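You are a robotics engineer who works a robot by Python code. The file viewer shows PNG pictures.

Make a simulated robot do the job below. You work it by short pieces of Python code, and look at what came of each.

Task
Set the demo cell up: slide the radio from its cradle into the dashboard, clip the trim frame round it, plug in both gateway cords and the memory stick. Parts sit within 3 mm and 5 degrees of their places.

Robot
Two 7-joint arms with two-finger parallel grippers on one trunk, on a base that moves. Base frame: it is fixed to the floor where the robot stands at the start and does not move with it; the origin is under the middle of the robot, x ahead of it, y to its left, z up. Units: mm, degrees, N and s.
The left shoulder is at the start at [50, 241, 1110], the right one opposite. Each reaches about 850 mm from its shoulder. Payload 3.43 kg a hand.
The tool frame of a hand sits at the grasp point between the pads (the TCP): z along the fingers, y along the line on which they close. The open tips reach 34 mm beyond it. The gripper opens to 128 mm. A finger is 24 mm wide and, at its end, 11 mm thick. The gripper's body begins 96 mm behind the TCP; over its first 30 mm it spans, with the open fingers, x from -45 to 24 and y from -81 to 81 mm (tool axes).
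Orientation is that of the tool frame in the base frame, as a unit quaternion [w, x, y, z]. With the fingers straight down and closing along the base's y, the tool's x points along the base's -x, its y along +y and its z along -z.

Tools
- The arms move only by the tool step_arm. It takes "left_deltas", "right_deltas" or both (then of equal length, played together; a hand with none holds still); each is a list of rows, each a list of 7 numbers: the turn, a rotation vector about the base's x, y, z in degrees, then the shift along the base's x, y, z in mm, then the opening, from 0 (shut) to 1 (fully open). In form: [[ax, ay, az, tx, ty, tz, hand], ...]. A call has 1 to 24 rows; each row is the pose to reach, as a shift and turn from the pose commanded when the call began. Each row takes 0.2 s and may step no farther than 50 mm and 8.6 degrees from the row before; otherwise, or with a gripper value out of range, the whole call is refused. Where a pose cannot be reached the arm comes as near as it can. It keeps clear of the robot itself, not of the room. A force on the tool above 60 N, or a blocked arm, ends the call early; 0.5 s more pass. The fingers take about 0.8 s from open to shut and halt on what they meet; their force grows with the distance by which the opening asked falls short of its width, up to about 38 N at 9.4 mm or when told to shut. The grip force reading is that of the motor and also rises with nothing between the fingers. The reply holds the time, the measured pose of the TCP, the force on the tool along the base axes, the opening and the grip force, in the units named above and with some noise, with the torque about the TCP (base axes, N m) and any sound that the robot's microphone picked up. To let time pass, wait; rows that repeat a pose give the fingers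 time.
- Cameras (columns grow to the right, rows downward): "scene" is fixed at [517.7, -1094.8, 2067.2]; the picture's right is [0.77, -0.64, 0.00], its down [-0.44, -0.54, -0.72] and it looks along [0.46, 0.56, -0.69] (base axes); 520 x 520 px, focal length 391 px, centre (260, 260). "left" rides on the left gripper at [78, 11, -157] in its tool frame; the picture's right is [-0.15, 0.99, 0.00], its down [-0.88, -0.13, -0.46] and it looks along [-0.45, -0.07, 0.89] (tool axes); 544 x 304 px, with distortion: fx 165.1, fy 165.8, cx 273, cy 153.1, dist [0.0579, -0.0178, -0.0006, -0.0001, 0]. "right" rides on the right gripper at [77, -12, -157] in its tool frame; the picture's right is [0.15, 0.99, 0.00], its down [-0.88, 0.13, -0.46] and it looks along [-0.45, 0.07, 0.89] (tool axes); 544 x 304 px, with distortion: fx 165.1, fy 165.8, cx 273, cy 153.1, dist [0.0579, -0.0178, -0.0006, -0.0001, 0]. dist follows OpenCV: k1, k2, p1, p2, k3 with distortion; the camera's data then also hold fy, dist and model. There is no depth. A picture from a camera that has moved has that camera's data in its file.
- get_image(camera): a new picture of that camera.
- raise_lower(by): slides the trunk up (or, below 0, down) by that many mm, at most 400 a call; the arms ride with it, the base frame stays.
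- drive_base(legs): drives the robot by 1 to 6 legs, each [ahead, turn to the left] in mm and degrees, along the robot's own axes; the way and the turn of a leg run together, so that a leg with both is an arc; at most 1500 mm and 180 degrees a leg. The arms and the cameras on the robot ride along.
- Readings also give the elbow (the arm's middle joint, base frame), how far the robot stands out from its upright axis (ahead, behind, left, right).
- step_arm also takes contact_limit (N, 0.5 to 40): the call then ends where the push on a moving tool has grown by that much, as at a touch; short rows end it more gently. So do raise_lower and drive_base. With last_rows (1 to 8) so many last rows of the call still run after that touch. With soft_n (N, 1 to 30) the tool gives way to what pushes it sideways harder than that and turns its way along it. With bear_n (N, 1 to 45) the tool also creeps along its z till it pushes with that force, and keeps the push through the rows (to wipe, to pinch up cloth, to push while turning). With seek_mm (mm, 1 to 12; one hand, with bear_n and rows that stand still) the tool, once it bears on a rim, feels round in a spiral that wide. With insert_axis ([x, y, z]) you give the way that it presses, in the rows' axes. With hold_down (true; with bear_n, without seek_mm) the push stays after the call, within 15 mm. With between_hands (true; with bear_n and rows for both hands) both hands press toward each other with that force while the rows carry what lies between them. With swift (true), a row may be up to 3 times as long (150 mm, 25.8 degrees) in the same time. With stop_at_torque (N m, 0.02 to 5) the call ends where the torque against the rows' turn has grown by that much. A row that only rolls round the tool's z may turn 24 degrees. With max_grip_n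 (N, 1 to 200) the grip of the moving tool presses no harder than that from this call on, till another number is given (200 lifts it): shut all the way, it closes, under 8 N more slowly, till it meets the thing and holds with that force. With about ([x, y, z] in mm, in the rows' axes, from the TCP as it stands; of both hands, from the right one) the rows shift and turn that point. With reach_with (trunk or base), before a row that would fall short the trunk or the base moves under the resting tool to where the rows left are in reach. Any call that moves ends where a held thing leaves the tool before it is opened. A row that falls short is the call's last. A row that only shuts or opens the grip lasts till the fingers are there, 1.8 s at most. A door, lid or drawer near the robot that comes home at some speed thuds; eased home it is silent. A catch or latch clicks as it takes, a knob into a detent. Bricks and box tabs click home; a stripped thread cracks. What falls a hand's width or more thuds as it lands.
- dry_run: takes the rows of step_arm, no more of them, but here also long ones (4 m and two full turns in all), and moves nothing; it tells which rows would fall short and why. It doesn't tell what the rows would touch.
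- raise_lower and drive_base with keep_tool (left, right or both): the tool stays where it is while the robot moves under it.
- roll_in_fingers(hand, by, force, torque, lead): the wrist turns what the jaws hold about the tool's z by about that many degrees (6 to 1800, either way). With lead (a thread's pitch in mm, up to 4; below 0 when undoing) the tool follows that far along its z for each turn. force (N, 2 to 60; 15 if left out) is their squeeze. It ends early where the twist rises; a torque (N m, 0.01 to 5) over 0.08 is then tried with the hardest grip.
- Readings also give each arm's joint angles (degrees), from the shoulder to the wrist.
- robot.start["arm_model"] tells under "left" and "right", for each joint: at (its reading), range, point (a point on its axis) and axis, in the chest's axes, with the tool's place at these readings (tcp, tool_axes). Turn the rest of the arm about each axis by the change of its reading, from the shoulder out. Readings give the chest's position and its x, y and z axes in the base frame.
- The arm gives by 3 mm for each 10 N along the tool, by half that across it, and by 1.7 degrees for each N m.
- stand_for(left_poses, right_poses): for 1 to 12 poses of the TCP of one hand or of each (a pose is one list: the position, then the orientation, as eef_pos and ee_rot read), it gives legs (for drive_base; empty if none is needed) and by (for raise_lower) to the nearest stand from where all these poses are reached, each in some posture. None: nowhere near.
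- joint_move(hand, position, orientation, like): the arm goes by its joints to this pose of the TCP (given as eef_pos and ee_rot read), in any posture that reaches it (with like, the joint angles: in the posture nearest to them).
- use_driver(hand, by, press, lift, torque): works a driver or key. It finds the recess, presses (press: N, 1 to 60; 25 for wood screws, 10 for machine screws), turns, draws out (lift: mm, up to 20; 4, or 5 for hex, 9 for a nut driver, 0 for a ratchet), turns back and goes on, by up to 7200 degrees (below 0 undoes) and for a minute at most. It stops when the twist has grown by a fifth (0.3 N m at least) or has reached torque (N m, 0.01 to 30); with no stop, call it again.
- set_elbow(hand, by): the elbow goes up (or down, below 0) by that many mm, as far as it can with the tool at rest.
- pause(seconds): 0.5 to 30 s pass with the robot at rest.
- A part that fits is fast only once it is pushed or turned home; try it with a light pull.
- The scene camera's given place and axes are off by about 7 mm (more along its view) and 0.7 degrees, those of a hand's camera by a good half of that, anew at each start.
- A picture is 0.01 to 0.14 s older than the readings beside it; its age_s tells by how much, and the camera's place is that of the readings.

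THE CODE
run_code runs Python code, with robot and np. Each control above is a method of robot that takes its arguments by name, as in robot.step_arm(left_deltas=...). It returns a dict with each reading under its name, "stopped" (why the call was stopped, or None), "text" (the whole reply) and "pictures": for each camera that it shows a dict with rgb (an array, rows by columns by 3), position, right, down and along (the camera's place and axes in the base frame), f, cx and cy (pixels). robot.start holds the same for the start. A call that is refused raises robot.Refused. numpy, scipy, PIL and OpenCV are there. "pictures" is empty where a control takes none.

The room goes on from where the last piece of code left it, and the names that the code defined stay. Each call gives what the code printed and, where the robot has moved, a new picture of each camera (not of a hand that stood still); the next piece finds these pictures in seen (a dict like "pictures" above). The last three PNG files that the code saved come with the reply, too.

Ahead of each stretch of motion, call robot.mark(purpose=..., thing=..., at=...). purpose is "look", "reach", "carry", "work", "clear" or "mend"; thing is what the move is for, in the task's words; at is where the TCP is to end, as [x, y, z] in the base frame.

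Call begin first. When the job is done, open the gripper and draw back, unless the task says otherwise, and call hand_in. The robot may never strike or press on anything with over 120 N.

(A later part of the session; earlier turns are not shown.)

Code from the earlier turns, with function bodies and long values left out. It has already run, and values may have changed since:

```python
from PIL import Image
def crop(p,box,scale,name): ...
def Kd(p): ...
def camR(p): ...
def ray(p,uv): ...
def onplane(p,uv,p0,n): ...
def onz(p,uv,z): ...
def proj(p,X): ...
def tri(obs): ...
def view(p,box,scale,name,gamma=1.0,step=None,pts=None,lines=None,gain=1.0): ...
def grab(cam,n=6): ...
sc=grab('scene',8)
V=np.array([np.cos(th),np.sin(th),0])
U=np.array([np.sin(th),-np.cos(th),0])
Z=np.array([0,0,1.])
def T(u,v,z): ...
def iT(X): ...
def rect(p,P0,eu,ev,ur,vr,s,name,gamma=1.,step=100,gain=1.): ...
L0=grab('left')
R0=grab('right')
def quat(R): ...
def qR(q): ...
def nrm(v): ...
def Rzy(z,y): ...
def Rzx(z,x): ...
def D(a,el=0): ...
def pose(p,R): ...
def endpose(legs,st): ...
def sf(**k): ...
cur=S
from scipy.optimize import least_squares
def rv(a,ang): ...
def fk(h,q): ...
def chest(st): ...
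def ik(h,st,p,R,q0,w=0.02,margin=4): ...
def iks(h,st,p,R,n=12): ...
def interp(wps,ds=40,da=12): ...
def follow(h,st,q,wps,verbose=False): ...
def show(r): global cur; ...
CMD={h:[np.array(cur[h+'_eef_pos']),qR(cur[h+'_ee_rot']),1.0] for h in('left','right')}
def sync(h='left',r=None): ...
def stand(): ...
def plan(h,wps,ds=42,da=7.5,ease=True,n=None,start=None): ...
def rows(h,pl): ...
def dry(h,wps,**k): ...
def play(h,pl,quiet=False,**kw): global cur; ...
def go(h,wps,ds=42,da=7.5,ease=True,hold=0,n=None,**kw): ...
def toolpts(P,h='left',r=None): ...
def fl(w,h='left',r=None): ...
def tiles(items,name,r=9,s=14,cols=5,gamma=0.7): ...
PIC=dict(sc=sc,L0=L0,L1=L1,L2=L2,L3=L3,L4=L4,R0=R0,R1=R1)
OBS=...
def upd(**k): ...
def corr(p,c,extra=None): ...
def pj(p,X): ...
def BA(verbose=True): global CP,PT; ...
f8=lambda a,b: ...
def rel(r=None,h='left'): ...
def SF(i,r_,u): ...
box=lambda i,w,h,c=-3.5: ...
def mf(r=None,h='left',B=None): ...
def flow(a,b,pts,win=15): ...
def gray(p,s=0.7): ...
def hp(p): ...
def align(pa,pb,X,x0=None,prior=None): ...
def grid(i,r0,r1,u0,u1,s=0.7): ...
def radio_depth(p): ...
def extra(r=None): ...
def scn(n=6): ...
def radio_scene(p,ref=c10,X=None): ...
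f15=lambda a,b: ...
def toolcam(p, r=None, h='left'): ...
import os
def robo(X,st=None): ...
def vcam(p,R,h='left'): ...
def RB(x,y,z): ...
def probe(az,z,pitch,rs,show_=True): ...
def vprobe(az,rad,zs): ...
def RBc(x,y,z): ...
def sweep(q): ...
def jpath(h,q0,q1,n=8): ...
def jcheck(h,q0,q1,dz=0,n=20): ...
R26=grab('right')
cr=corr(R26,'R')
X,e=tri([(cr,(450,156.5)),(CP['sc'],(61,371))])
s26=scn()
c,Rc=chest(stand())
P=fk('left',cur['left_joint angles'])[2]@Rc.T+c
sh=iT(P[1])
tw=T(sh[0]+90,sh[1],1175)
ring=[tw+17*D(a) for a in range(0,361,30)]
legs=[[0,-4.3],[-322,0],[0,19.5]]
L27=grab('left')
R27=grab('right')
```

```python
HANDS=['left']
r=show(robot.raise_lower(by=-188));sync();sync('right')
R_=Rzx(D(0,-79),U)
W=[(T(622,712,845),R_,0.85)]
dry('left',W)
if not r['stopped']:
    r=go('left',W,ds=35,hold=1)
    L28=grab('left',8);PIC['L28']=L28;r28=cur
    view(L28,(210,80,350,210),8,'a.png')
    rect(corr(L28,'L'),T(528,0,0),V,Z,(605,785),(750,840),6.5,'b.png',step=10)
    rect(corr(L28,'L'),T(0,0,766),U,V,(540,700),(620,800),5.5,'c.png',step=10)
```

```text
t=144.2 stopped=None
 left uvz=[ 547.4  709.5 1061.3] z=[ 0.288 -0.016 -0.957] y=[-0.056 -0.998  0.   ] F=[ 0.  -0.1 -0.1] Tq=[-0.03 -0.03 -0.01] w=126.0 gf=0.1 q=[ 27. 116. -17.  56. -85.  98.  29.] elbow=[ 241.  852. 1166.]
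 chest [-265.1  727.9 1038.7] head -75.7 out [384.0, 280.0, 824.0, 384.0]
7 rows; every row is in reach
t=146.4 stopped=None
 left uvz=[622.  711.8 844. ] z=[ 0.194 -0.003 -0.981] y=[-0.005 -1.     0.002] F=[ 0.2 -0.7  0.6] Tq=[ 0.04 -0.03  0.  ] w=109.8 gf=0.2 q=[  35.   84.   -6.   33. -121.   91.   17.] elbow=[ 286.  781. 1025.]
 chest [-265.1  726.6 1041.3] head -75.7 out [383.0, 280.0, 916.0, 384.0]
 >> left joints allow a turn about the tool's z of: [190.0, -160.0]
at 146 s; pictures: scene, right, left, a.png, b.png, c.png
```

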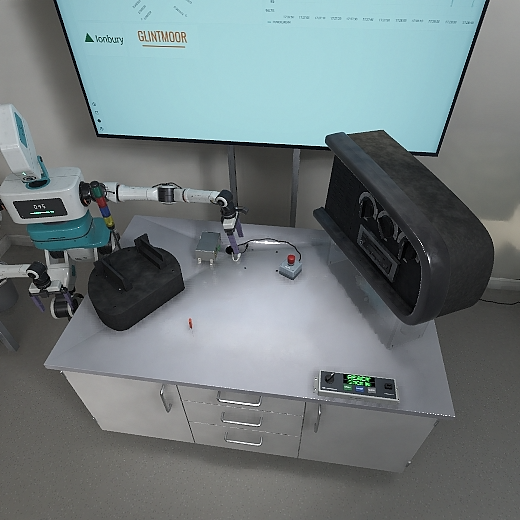

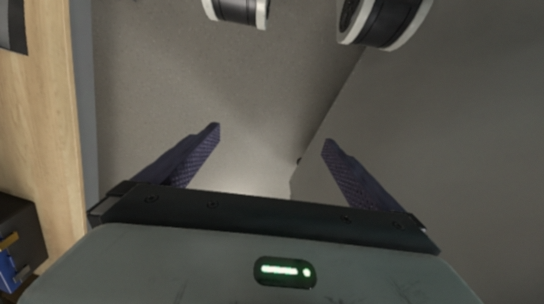

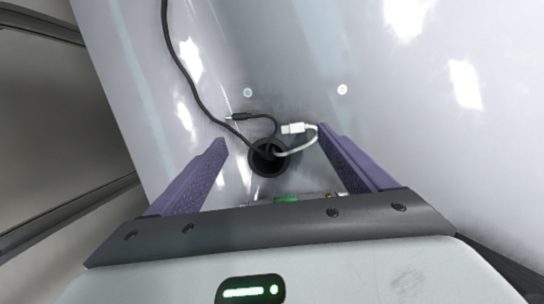

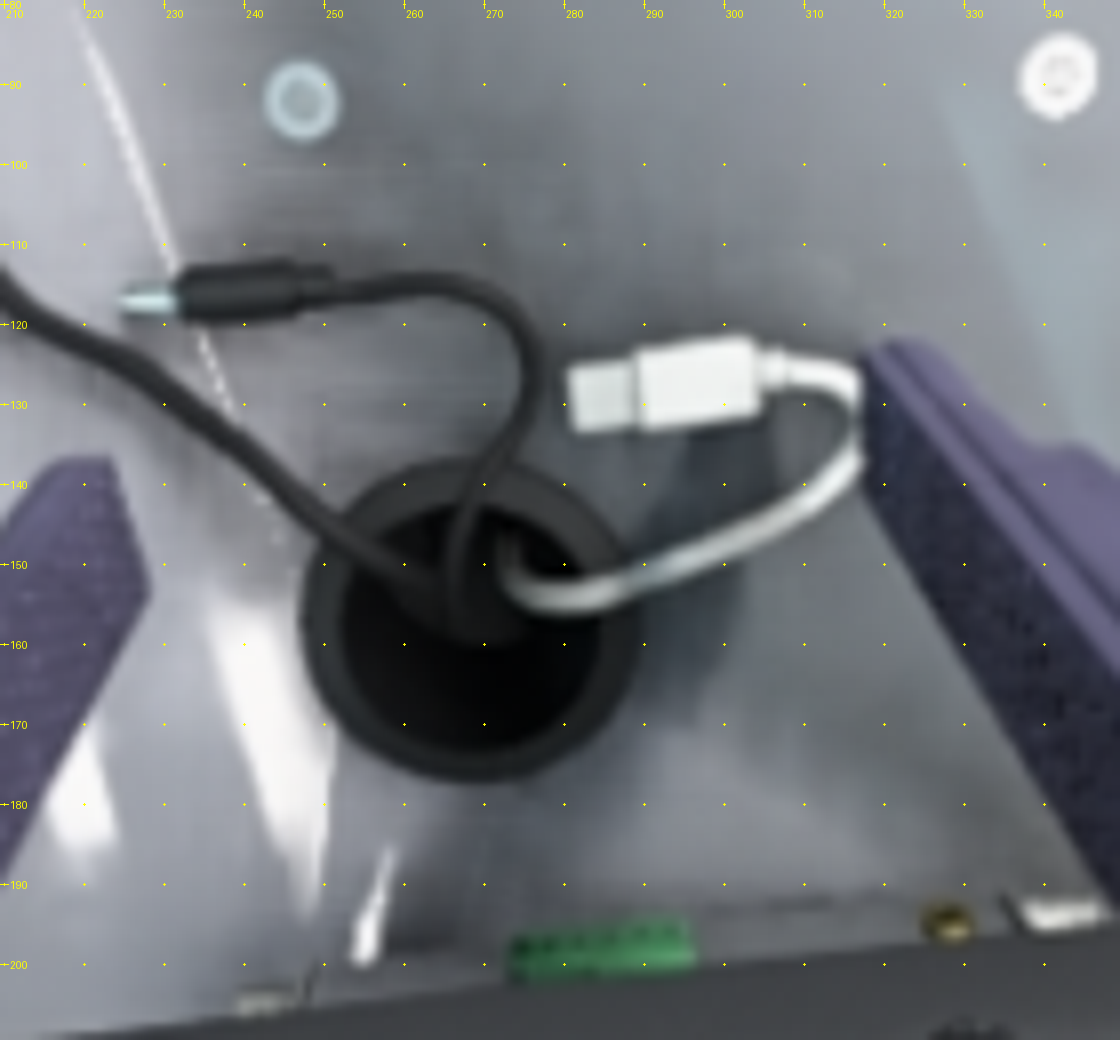

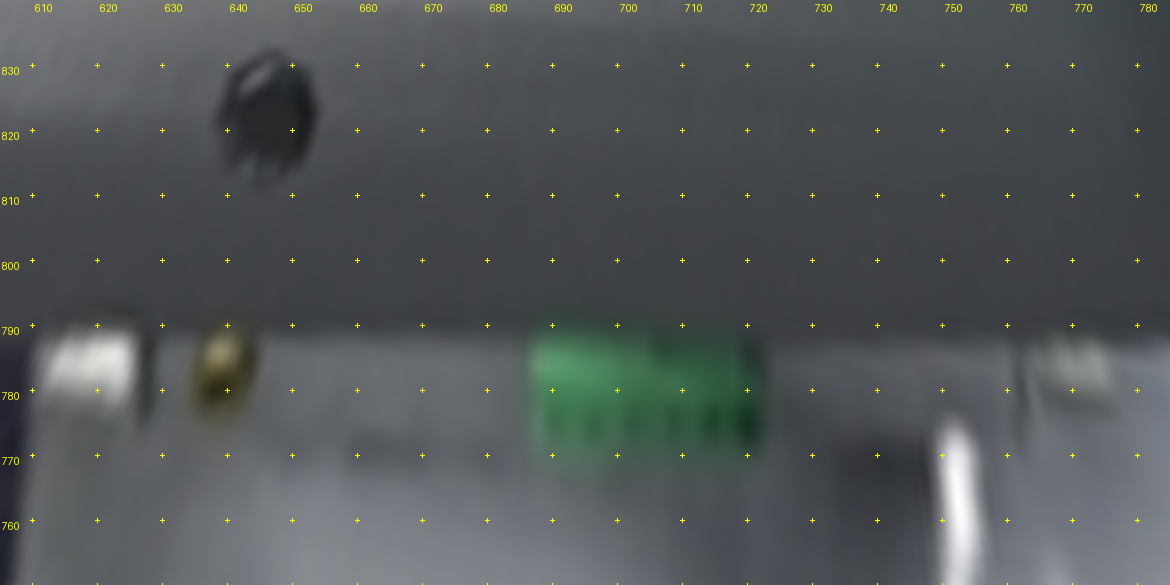

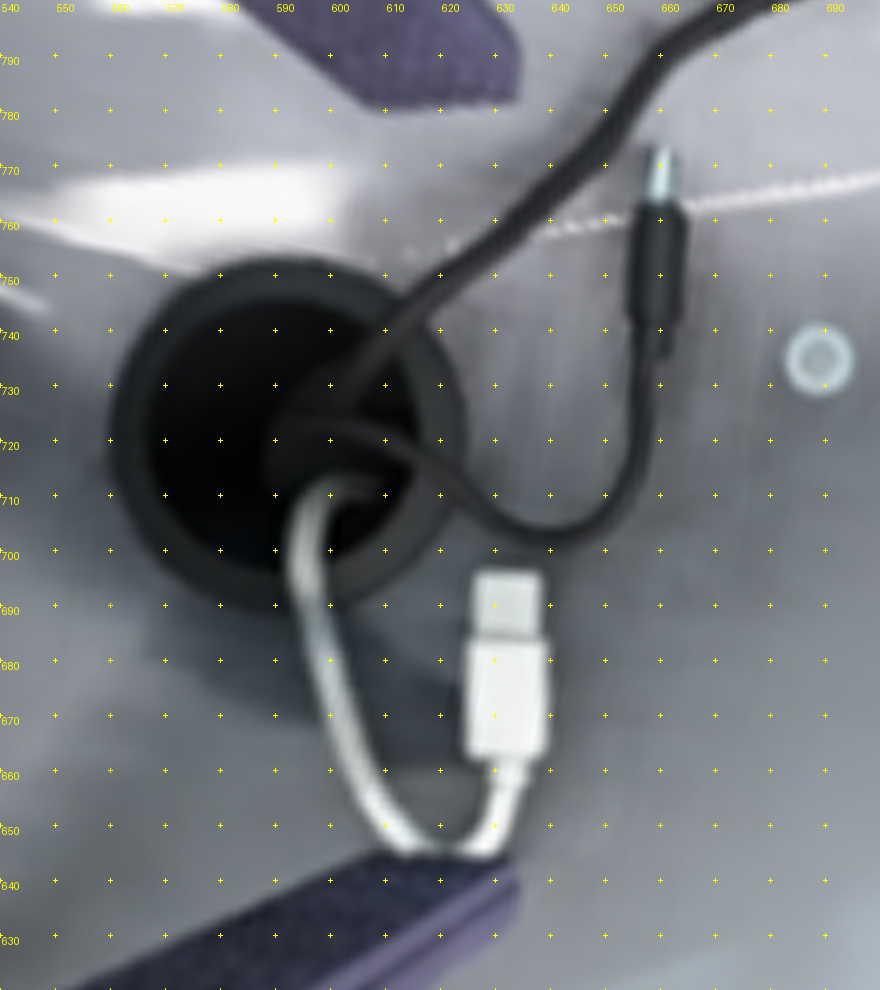

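```python
GP=T(659.2,748.5,765.4)
for t in (14.5,15,15.5,16):
    R_=Rzx(D(-2,-90+t),D(268));print(t,end=' ');dry('left',[(GP-33*R_[:,2]+20*Z,R_),(GP-31*R_[:,2],R_)])
```

```text
14.5 14 rows; every row is in reach
15 14 rows; every row is in reach
15.5 14 rows; every row is in reach
16 14 rows; every row is in reach
at 146 s; pictures: scene
```

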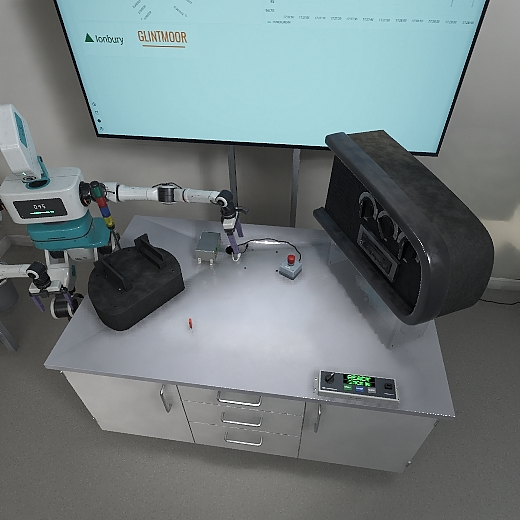

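```python
Rb=Rzx(D(-2,-90+15.3),D(268));pb=GP-33*Rb[:,2]
robot.mark(purpose='reach',thing='gateway cord (power)',at=[float(x) for x in pb])
r=go('left',[(pb+20*Z-3*U,Rb,20/128)],hold=2)
L29=grab('left',8);PIC['L29']=L29;r29=cur
view(corr(L29,'L'),(220,80,330,190),10,'a.png',lines=fl(cur['left_width']))
rect(corr(L29,'L'),T(0,0,765.4),U,V,(600,700),(700,800),9,'c.png',step=10,gamma=0.7)
print(iT(CMD['left'][0]))
```

```text
t=149.8 stopped=None
 left uvz=[648.1 749.  815.9] z=[ 0.265 -0.007 -0.964] y=[-0.964  0.034 -0.265] F=[ 0.7  0.4 -0.2] Tq=[-0.02 -0.02 -0.02] w=20.0 gf=0.0 q=[  27.   87.  -11.   25. -108.   79.  -81.] elbow=[ 287.  788. 1028.]
 chest [-265.   726.7 1041.3] head -75.7 out [383.0, 280.0, 932.0, 384.0]
 >> left joints allow a turn about the tool's z of: [90.0, -250.0]
[647.5  748.8  817.23]
at 150 s; pictures: scene, left, a.png, c.png
```

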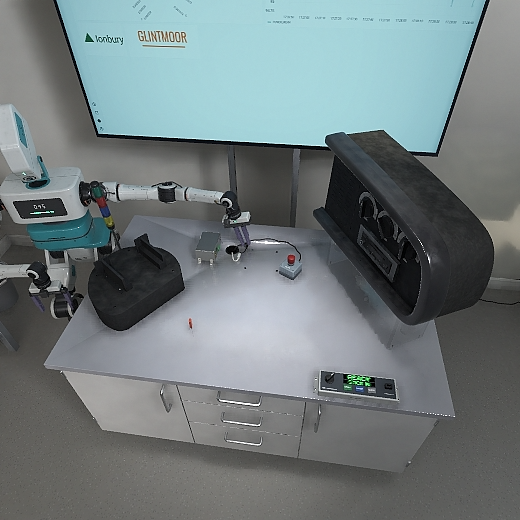

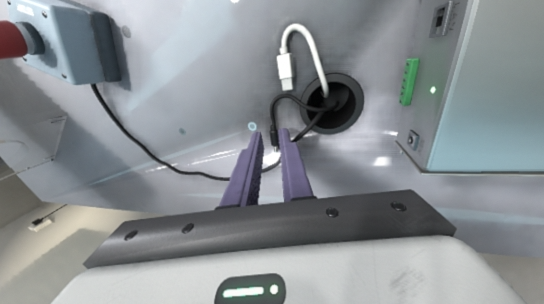

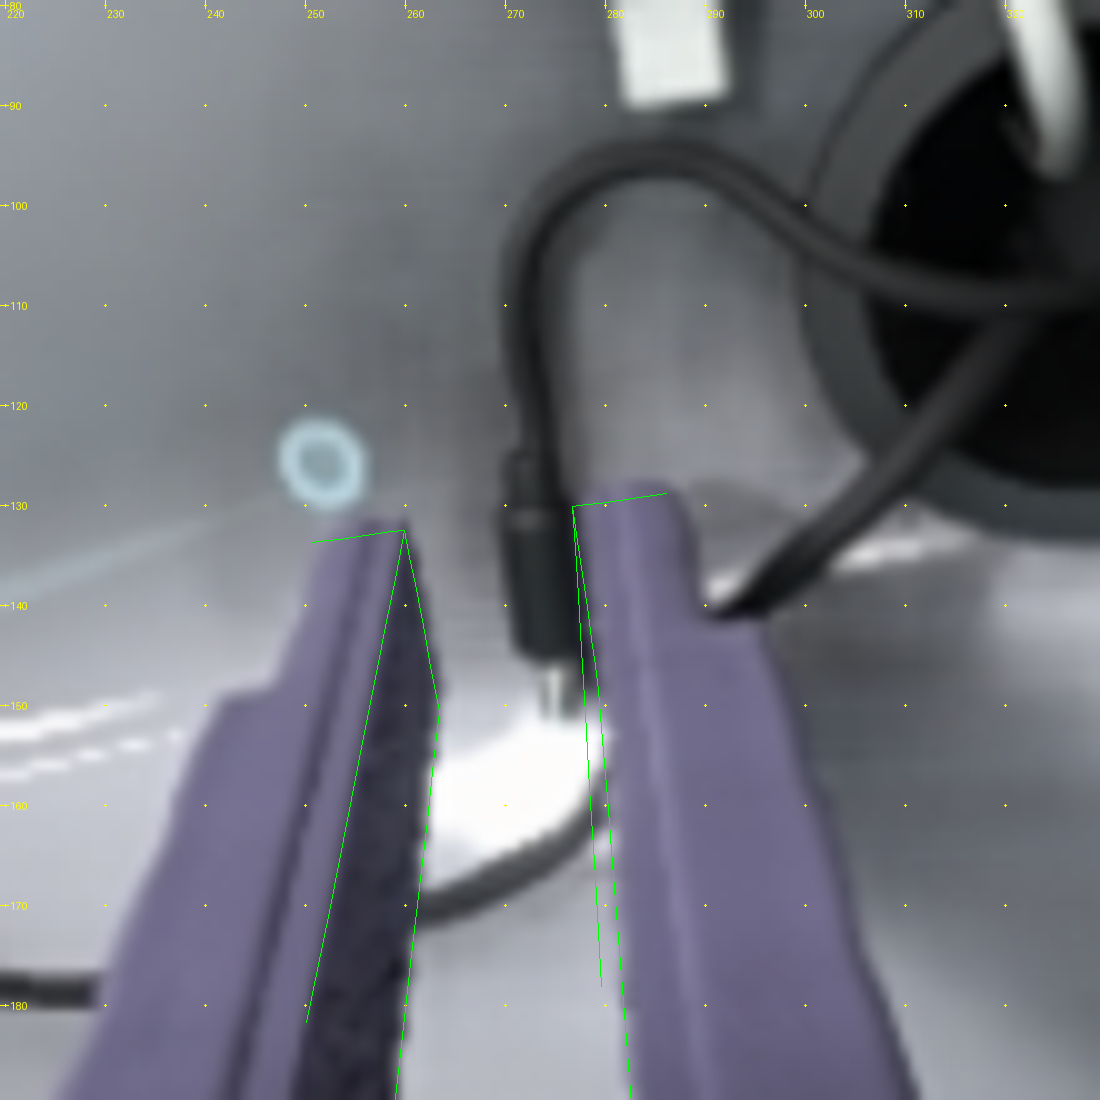

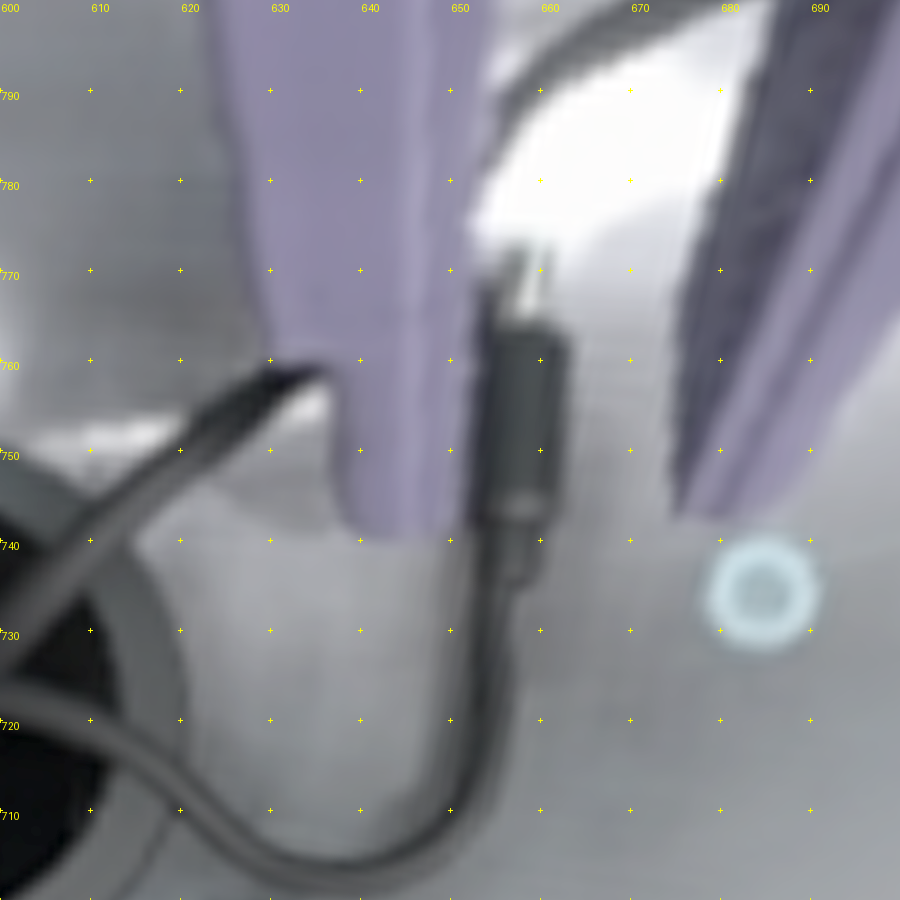

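```python
c29=corr(L29,'L')
rect(c29,T(528,0,0),V,Z,(605,785),(750,840),6.5,'b.png',step=10)
view(L29,(385,0,485,190),6,'a.png')
print(iT(c29['position']),iT(onz(c29,(273.6,137.5),765.4)))
c27=corr(L27,'L');view(L27,(245,85,325,175),11,'c.png')
```

```text
[591.15 673.15 956.31] [657.95 752.22 765.4 ]
at 150 s; pictures: b.png, a.png, c.png
```

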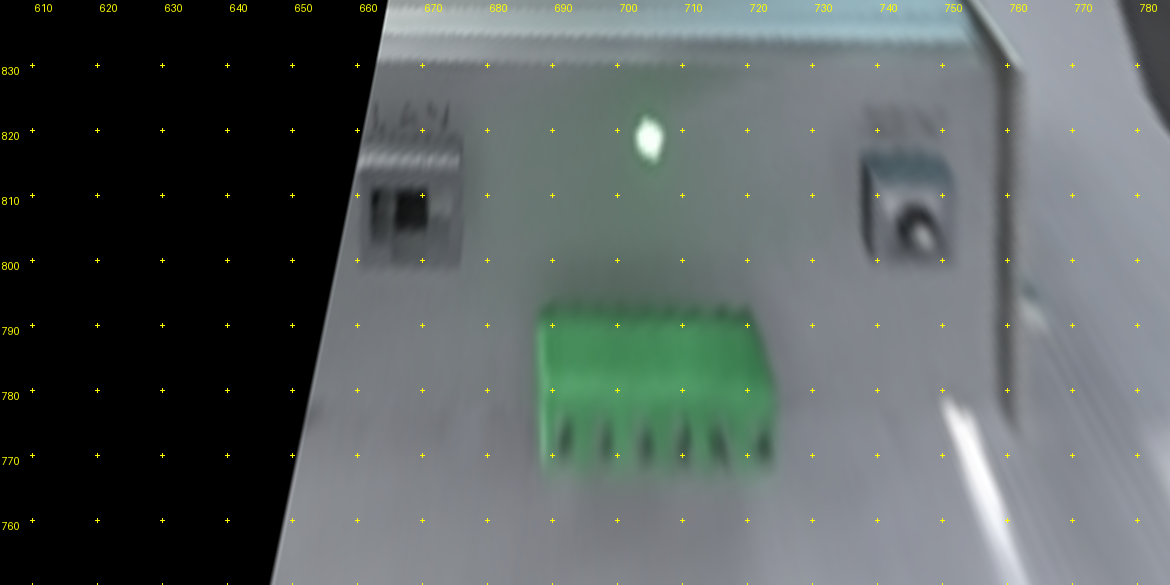

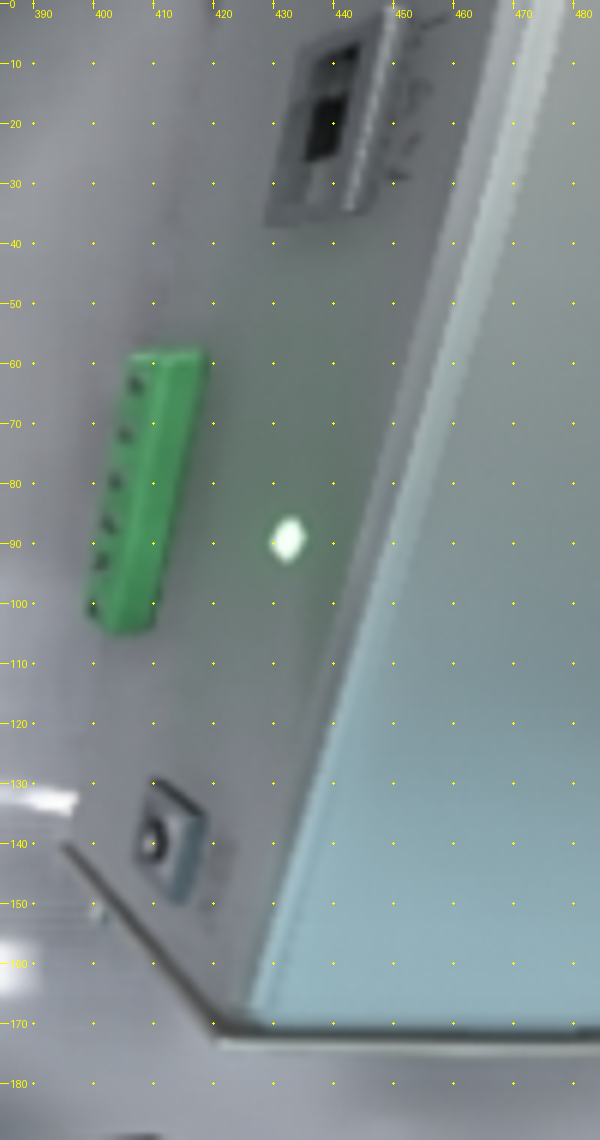

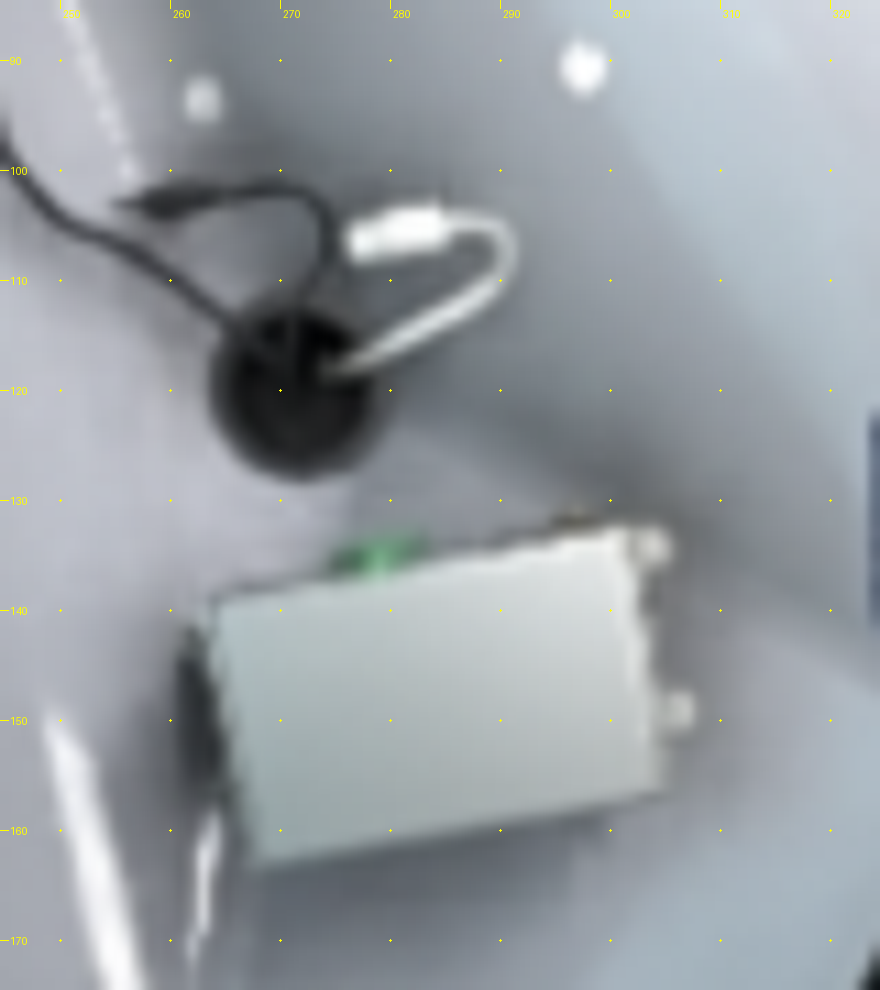

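```python
for k in ('L5','L6','L9','L10','L14','L16','L25','R25','L26','R26'): PIC.pop(k,None)
upd(dot1=dict(L24=(296.5,195),L28=(341.8,88.9),L27=(297.5,90.6)),dot2=dict(L28=(247.3,92.1),L29=(251.7,125.7),L27=(262.9,93.6),sc=(252,249.3)),
    led=dict(L24=(260.1,109.1),L29=(432.4,89.3),L3=(220.8,67.1),R1=tuple(pj(CP['R1'],T(528,702.3,820))[0])),
    gBR=dict(L24=(275.6,88.8),L29=(420.5,172.3)),
    wn=dict(L24=(302.5,146.5),L28=(281.0,129.5),L29=(287.1,89.6)),
    dcpin=dict(L29=(409.3,139.8),L24=(273.2,102)))
BA(False)
for n in('dot1','dot2','led','gBR','wn','dcpin'): print(n,iT(PT[n]).round(1),{c:(pj(CP[c],PT[n])[0]-uv).round(1).tolist() for c,uv in OBS[n].items()})
GP=T(658.0,748.5,765.4);pb=GP-33*Rb[:,2]-0.5*U
r=go('left',[(pb+7*Z,Rb,16/128)],ds=7,hold=1,quiet=True)
r=go('left',[(pb-4*Z,Rb)],ds=1.2,ease=False,hold=1,contact_limit=2.5)
L30=grab('left',8);r30=cur
view(toolcam(L30),(235,105,305,170),14,'a.png',gamma=0.7)
```

```text
cost 31.1 {'s': array([-0.05, -0.26,  0.44, -0.02, -3.23,  3.83]), 'L': array([-0.31, -0.02, -0.04,  3.57, -1.14,  4.57]), 'R': array([-0.07, -0.01, -0.11,  1.14,  0.22, -3.58])} sd [0.13 0.13 0.09 3.57 3.27 2.1  0.09 0.07 0.08 0.52 0.59 0.66 0.21 0.15 0.12 1.61 2.05 2.24]
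dot1 [673.5 607.5 758.8] {'sc': [-0.2, -0.1], 'L1': [0.0, -0.0], 'L3': [-0.0, -0.2], 'L24': [0.1, 0.0], 'L28': [-0.0, -0.0], 'L27': [0.1, -0.2]}
dot2 [689.3 736.9 758.3] {'L28': [0.1, 0.0], 'L29': [-0.0, 0.1], 'L27': [-0.0, -0.0], 'sc': [-0.1, 0.2]}
led [526.8 706.  815.9] {'L24': [0.1, 0.1], 'L29': [0.1, 0.0], 'L3': [0.1, 0.1], 'R1': [-0.1, 0.0]}
gBR [527.4 763.1 828. ] {'sc': [0.2, 0.2], 'L1': [-0.2, 0.2], 'L3': [-0.0, -0.0], 'L24': [-0.0, -0.1], 'L29': [0.1, 0.0]}
wn [632.3 697.1 768.3] {'L24': [-0.3, 0.1], 'L28': [-0.2, 0.0], 'L29': [-0.1, -0.0]}
dcpin [529.5 746.2 806.5] {'L29': [-0.0, 0.0], 'L24': [-0.1, 0.0]}
t=152.8 stopped=stopped in row 7 (left hand): the force on the tool changed by as much as was asked; the commanded pose now lies on the row's line, as far along as the tool got
 left uvz=[647.9 748.1 798.9] z=[ 0.267 -0.008 -0.964] y=[-0.963  0.034 -0.267] F=[1.  0.  2.1] Tq=[ 0.01  0.01 -0.05] w=16.8 gf=0.1 q=[  28.   84.  -10.   23. -111.   77.  -82.] elbow=[ 288.  781. 1017.]
 chest [-265.3  726.6 1040.8] head -75.7 out [383.0, 280.0, 933.0, 384.0]
 >> left joints allow a turn about the tool's z of: [90.0, -250.0]
 >> stopped in row 7 (left hand): the force on the tool changed by as much as was asked; the commanded pose now lies on the row's line, as far along as the tool got
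at 153 s; pictures: scene, left, a.png
```

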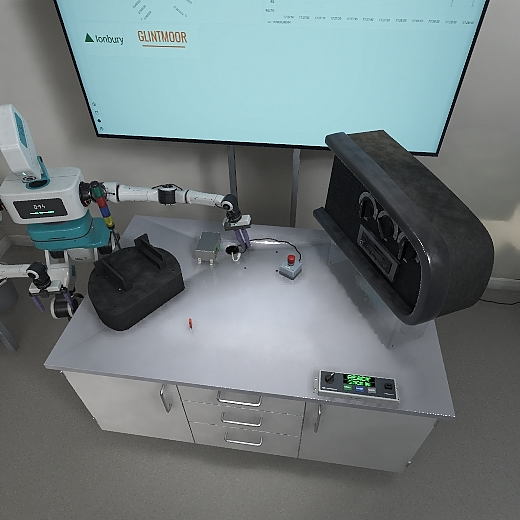

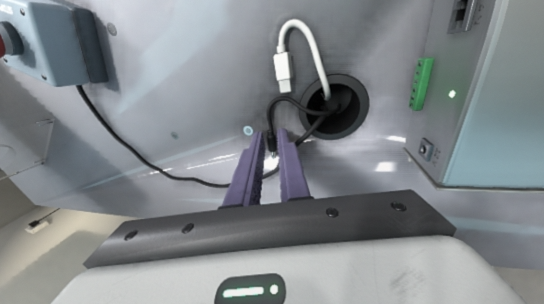

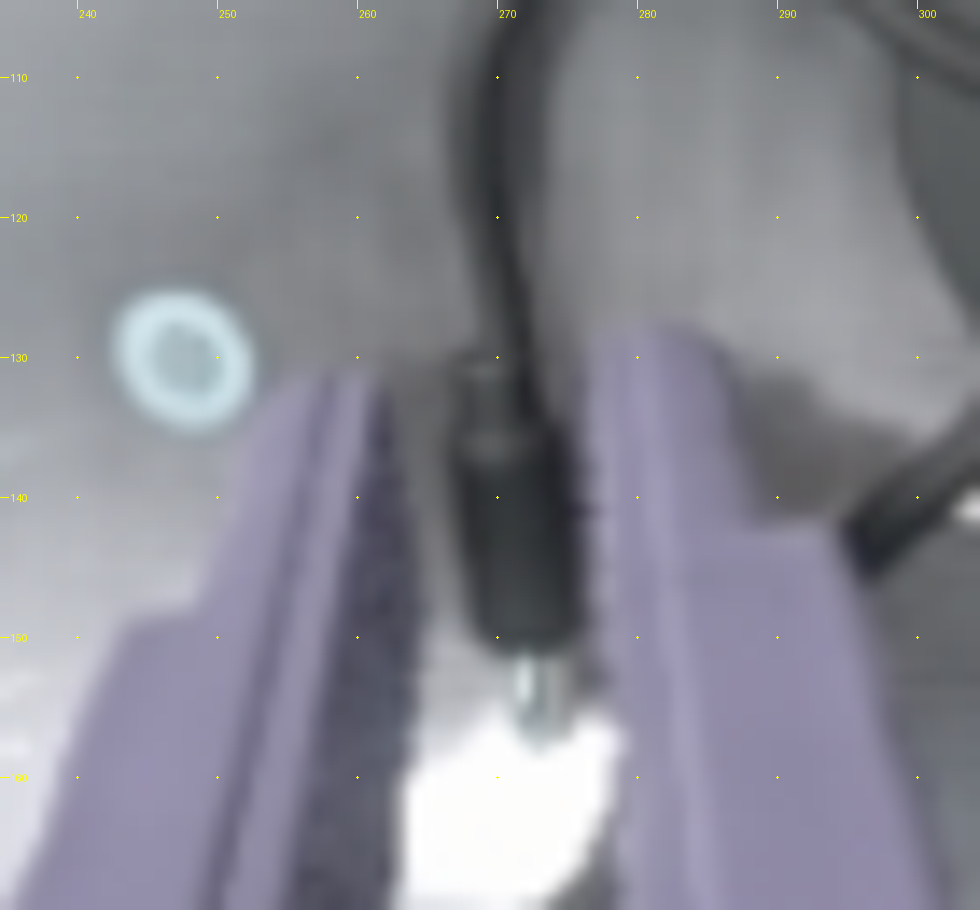

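```python
p=CMD['left'][0]-1.3*Z-1.0*U;Rb_=CMD['left'][1].copy()
r=play('left',[(p,Rb_,0.0)]*5,max_grip_n=15)
L31=grab('left',8);r31=cur
robot.mark(purpose='carry',thing='gateway cord (power)',at=[float(x) for x in T(545,746,838)])
if r['left_width']>6:
    r=go('left',[(p+18*Z-8*U,Rb_)],ds=6,hold=1)
L32=grab('left',8);r32=cur
view(L31,(245,110,295,170),12,'a.png',gamma=0.7);view(L32,(245,110,295,170),12,'b.png',gamma=0.7)
def side(names,out):
    ims=[Image.open(n).copy() for n in names];im=Image.new('RGB',(sum(i.width+4 for i in ims),max(i.height for i in ims)));x=0
    for i in ims: im.paste(i,(x,0));x+=i.width+4
    for n in names: os.remove(n)
    im.save(out)
side(['a.png','b.png'],'c.png')
```

```text
t=153.8 stopped=None
 left uvz=[648.6 748.3 797.6] z=[ 0.264 -0.006 -0.965] y=[-0.964  0.034 -0.264] F=[-1.  -1.   1.9] Tq=[-0.01  0.01  0.  ] w=9.6 gf=19.3 q=[  26.   85.  -10.   24. -109.   77.  -81.] elbow=[ 287.  786. 1020.]
 chest [-265.4  726.7 1040.8] head -75.7 out [383.0, 280.0, 932.0, 385.0]
 >> left joints allow a turn about the tool's z of: [90.0, -250.0]
t=155.1 stopped=None
 left uvz=[640.  748.1 815.2] z=[ 0.266 -0.01  -0.964] y=[-0.963  0.04  -0.267] F=[0.1 0.4 1.1] Tq=[ 0.02 -0.01 -0.01] w=9.6 gf=19.0 q=[  9.  98. -35.  33. -67.  68. -78.] elbow=[ 285.  807. 1071.]
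 chest [-265.2  726.7 1041.2] head -75.7 out [383.0, 280.0, 924.0, 384.0]
 >> left joints allow a turn about the tool's z of: [90.0, -250.0]
at 155 s; pictures: scene, left, c.png
```

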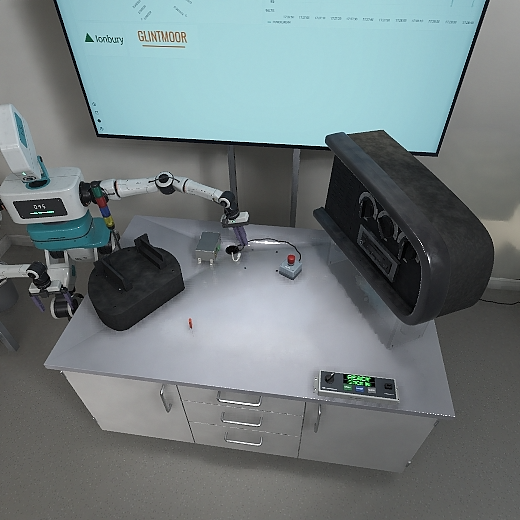

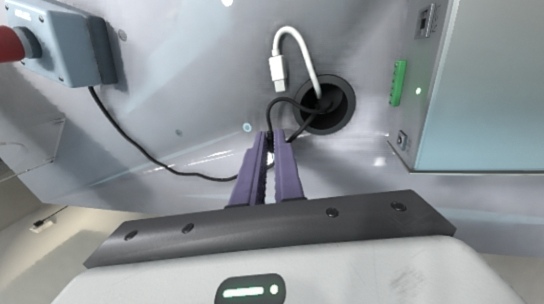

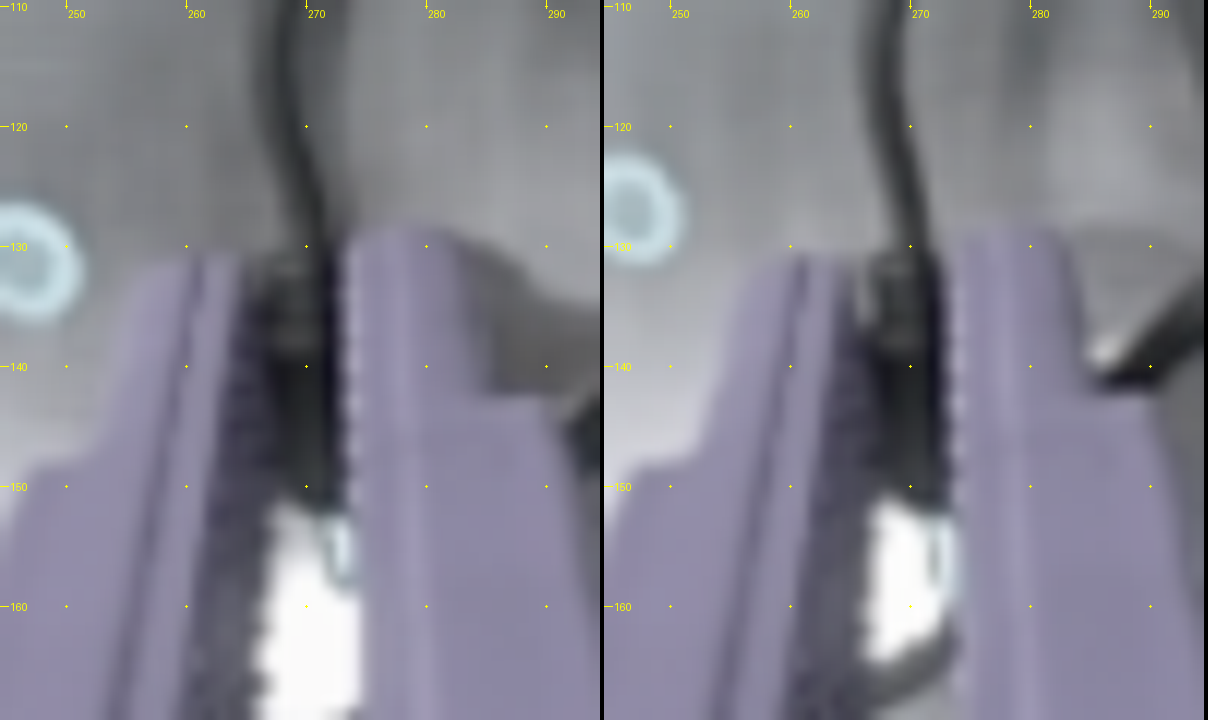

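```python
tc=toolcam(L32)
for zt_ in (31,33.5): print(onz(tc,(272.5,159.3),zt_),onz(tc,(270.5,152.3),zt_))
DC=T(528.3,746.3,806.5);N_=D(-0.3);Ri=Rzx(-Z,N_);tipT=np.array([-26,0,33.3])
pre=DC+12*N_-Ri@tipT
W=[(T(612,748,835),Rzx(D(0,-81),D(300))),(pre,Ri)]
dry('left',W)
r=go('left',W,ds=20,da=7,hold=2)
L33=grab('left',8);PIC['L33']=L33;r33=cur
print(iT(pre))
view(corr(L33,'L'),(235,120,335,205),12,'a.png',gamma=0.7,pts=[DC,toolpts(tipT)])
```

```text
[-26.66  -1.96  31.  ] [-16.45  -2.95  31.  ]
[-28.06  -2.18  33.5 ] [-17.71  -3.18  33.5 ]
14 rows; every row is in reach
t=158.6 stopped=None
 left uvz=[567.5 745.5 838.2] z=[ 0.003 -0.003 -1.   ] y=[-0.005 -1.     0.003] F=[-0.3 -0.4  0.1] Tq=[ 0.06 -0.   -0.01] w=9.6 gf=18.5 q=[  9. 105. -43.  40. -54.  81.  15.] elbow=[ 278.  811. 1106.]
 chest [-265.2  726.7 1041.2] head -75.7 out [383.0, 280.0, 907.0, 384.0]
 >> left joints allow a turn about the tool's z of: [190.0, -160.0]
[566.3 746.1 839.8]
at 159 s; pictures: scene, left, a.png
```

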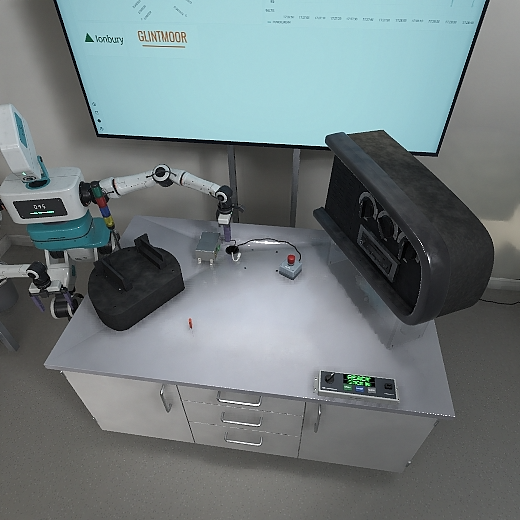

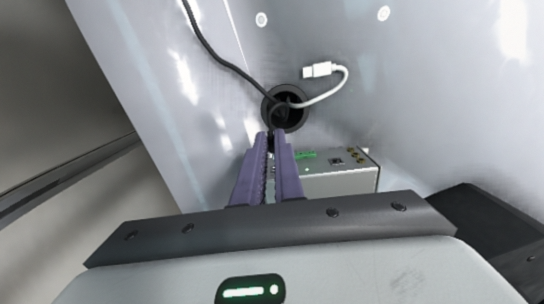

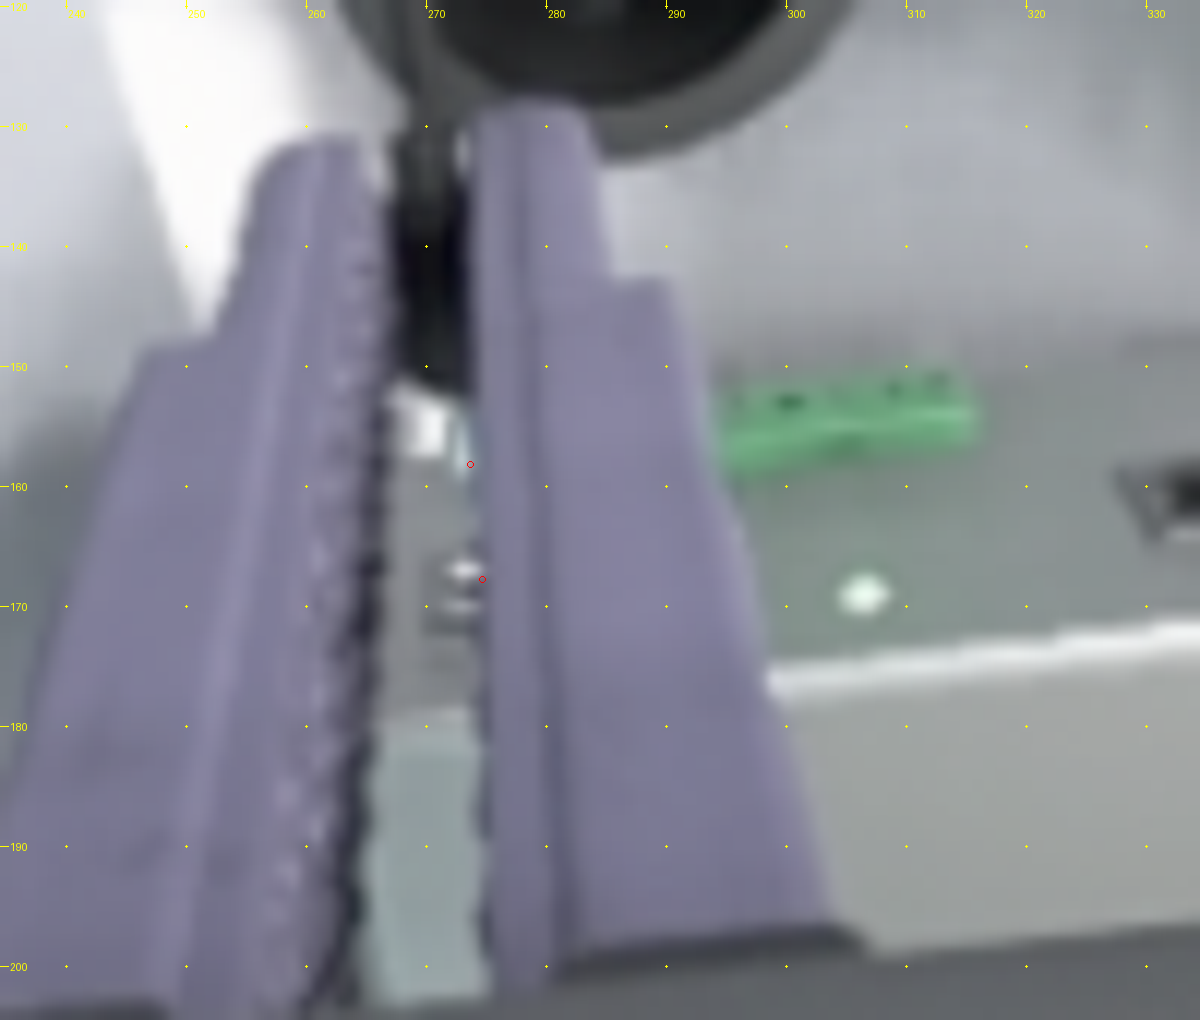

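```python
def blob(p,uv,r=5,sign=1):
    g_=p['rgb'].astype(float).mean(2);u,v=uv
    for i in range(4):
        ys,xs=np.mgrid[int(round(v))-r:int(round(v))+r+1,int(round(u))-r:int(round(u))+r+1];a=sign*g_[ys,xs];bg=np.median(np.r_[a[0],a[-1],a[:,0],a[:,-1]]);w=np.clip(a-bg-0.25*(a.max()-bg),0,0.4*(a.max()-bg));u,v=(w*xs).sum()/w.sum(),(w*ys).sum()/w.sum()
    return (float(u),float(v))
def addpic(name,p,feats=(('led',5),('dot1',9),('dot2',9))):
    PIC[name]=p
    for n,rr in feats:
        uv=pj(corr(p,'L'),PT[n])[0]
        if rr<uv[0]<543-rr and rr+1<uv[1]<190: b=blob(p,uv,rr);upd(**{n:{name:b}});print(n,uv.round(1),np.round(b,1))
addpic('L33',L33);BA(False)
def tooltrue(name):
    tc=toolcam(PIC[name]);R=camR(CP[name])@camR(tc).T;return CP[name]['position']-R@tc['position'],R
pt,Rt=tooltrue('L33');print(iT(pt),iT(PT['led']),iT(PT['dcpin']),iT(PT['dot2']),'tip',iT(pt+Rt@[-26.5,-0.4,33.3]))
def rg(r=None):
    r=r or cur;B=np.array([U,V,Z]);R=qR(r['left_ee_rot'])
    print('tcp',iT(r['left_eef_pos']).round(1),'z',np.degrees(B@R[:,2])[:2].round(1),'F',(B@r['left_contact_force']).round(1),'mF',(B@r['left_mean force']).round(1) if 'left_mean force' in r else '','Tq',B@r['left_wrist_torque'],'w',r['left_width'],r['left_gripper_force']);extra(r)
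```

```text
led [307.  168.6] [307.9 174.2]
dot1 [383.   12.2] [383.4  12.8]
dot2 [260.9  18.6] [260.8  19.3]
cost 54.5 {'s': array([-0.05, -0.25,  0.44, -0.45, -3.32,  3.7 ]), 'L': array([-0.34, -0.01, -0.03,  3.6 , -1.58,  4.52]), 'R': array([-0.08,  0.04, -0.09,  0.77,  0.08, -3.73])} sd [0.13 0.13 0.09 3.56 3.28 2.1  0.09 0.07 0.08 0.49 0.56 0.65 0.21 0.15 0.12 1.59 2.05 2.24]
[568.69 745.18 836.86] [526.86 705.52 817.37] [529.18 745.86 806.99] [689.52 736.9  757.88] tip [542.21 745.58 803.54]
at 159 s; pictures: none, as the robot has not moved
```

```python
upd(led=dict(L33=(306.4,169.0)));BA(False)
pt,Rt=tooltrue('L33');tip=pt+Rt@[-26.5,-0.4,33.3];print(iT(pt),iT(PT['led']),iT(PT['dcpin']),iT(PT['dot2']),'tip',iT(tip))
addpic('L31',L31,(('led',8),('dot2',7)));BA(False)
pt1,Rt1=tooltrue('L31');print('grip pose',iT(pt1),iT(PT['dot2']),iT(PT['dot1']),iT(PT['dcpin']))
pt,Rt=tooltrue('L33');print(iT(pt))
rect(CP['L33'],T(527,0,0),V,Z,(605,785),(750,840),6.5,'b.png',step=10)
```

```text
cost 32.1 {'s': array([-0.05, -0.26,  0.43,  0.06, -3.28,  3.88]), 'L': array([-0.3 , -0.02, -0.05,  3.63, -1.08,  4.4 ]), 'R': array([-0.06, -0.03, -0.12,  1.34,  0.27, -3.66])} sd [0.13 0.13 0.09 3.56 3.26 2.1  0.09 0.07 0.08 0.49 0.55 0.63 0.21 0.14 0.12 1.6  2.04 2.24]
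[568.32 745.15 837.69] [526.31 706.39 815.36] [529.17 746.45 806.29] [689.21 736.99 758.3 ] tip [541.83 745.53 804.38]
led [448.7  95.9] [450.1  95.9]
dot2 [246.7 131.3] [246.4 131.4]
cost 32.7 {'s': array([-0.04, -0.27,  0.43,  0.08, -2.99,  3.91]), 'L': array([-0.29, -0.01, -0.04,  3.58, -1.1 ,  4.55]), 'R': array([-0.06, -0.02, -0.12,  1.29,  0.26, -3.55])} sd [0.13 0.13 0.09 3.56 3.23 2.09 0.08 0.07 0.08 0.46 0.52 0.61 0.21 0.14 0.12 1.6  2.04 2.23]
grip pose [647.99 747.19 796.67] [689.1  736.89 758.77] [673.33 607.28 759.2 ] [529.09 746.53 806.26]
[568.32 745.11 837.77]
at 159 s; pictures: b.png
```

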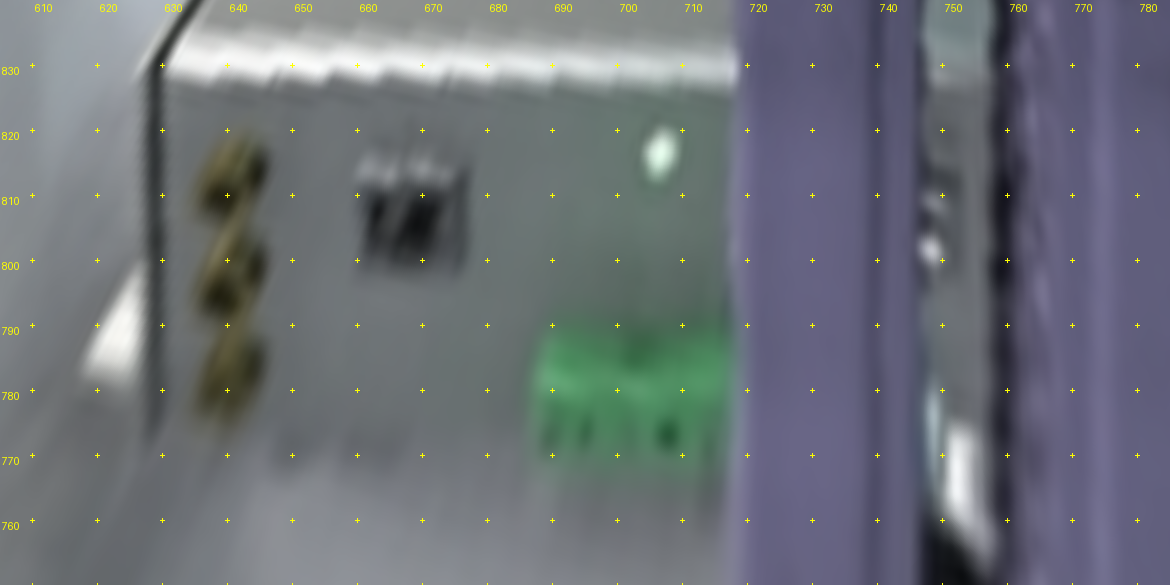

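```python
robot.mark(purpose='work',thing='gateway cord (power)',at=[float(x) for x in T(545,746,840)])
def locate(p,h='left'):
    # tool pose from the fitted landmarks, with the reading as a prior
    c=corr(p,'L');X=[];uv=[]
    for n,rr in (('led',3),('dot1',9),('dot2',9)):
        q=pj(c,PT[n])[0]
        if rr<q[0]<543-rr and rr+1<q[1]<190:
            b=np.array(blob(p,q,rr))
            if np.linalg.norm(b-q)<3: X.append(PT[n]);uv.append(b)
    tc=toolcam(p)
    def pose_(x): cc=corr(c,x);R=camR(cc)@camR(tc).T;return cc,cc['position']-R@tc['position'],R
    def f(x):
        cc,pp,R=pose_(x);return np.r_[x/[.08,.08,.08,.7,.7,.7],(pp-cur['left_eef_pos'])/0.8,((pj(cc,np.array(X))-uv)/0.25).ravel() if X else []]
    s=least_squares(f,np.zeros(6));cc,pp,R=pose_(s.x);return pp,R,cc,len(X)
tipT=np.array([-26.5,-0.4,34.0])
r=go('left',[(CMD['left'][0]-10*U+1.0*V+2.0*Z,Ri)],ds=3,hold=2,quiet=True);rg()
L34=grab('left',8);pt,Rt,c34,n=locate(L34);print(n,iT(pt),'tip',iT(pt+Rt@tipT))
view(c34,(245,135,325,195),14,'a.png',gamma=0.7,pts=[T(528,746.5,806),pt+Rt@tipT])
```

```text
tcp [556.8 747.4 840.5] z [ 0.  -0.1] F [ 0.1  0.2 -0.3] mF [-0.1 -0.4 -0.2] Tq [ 0.   -0.07 -0.02] w 9.6 18.4
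1 [557.31 747.19 839.85] tip [530.88 747.6  805.79]
at 160 s; pictures: scene, left, a.png
```

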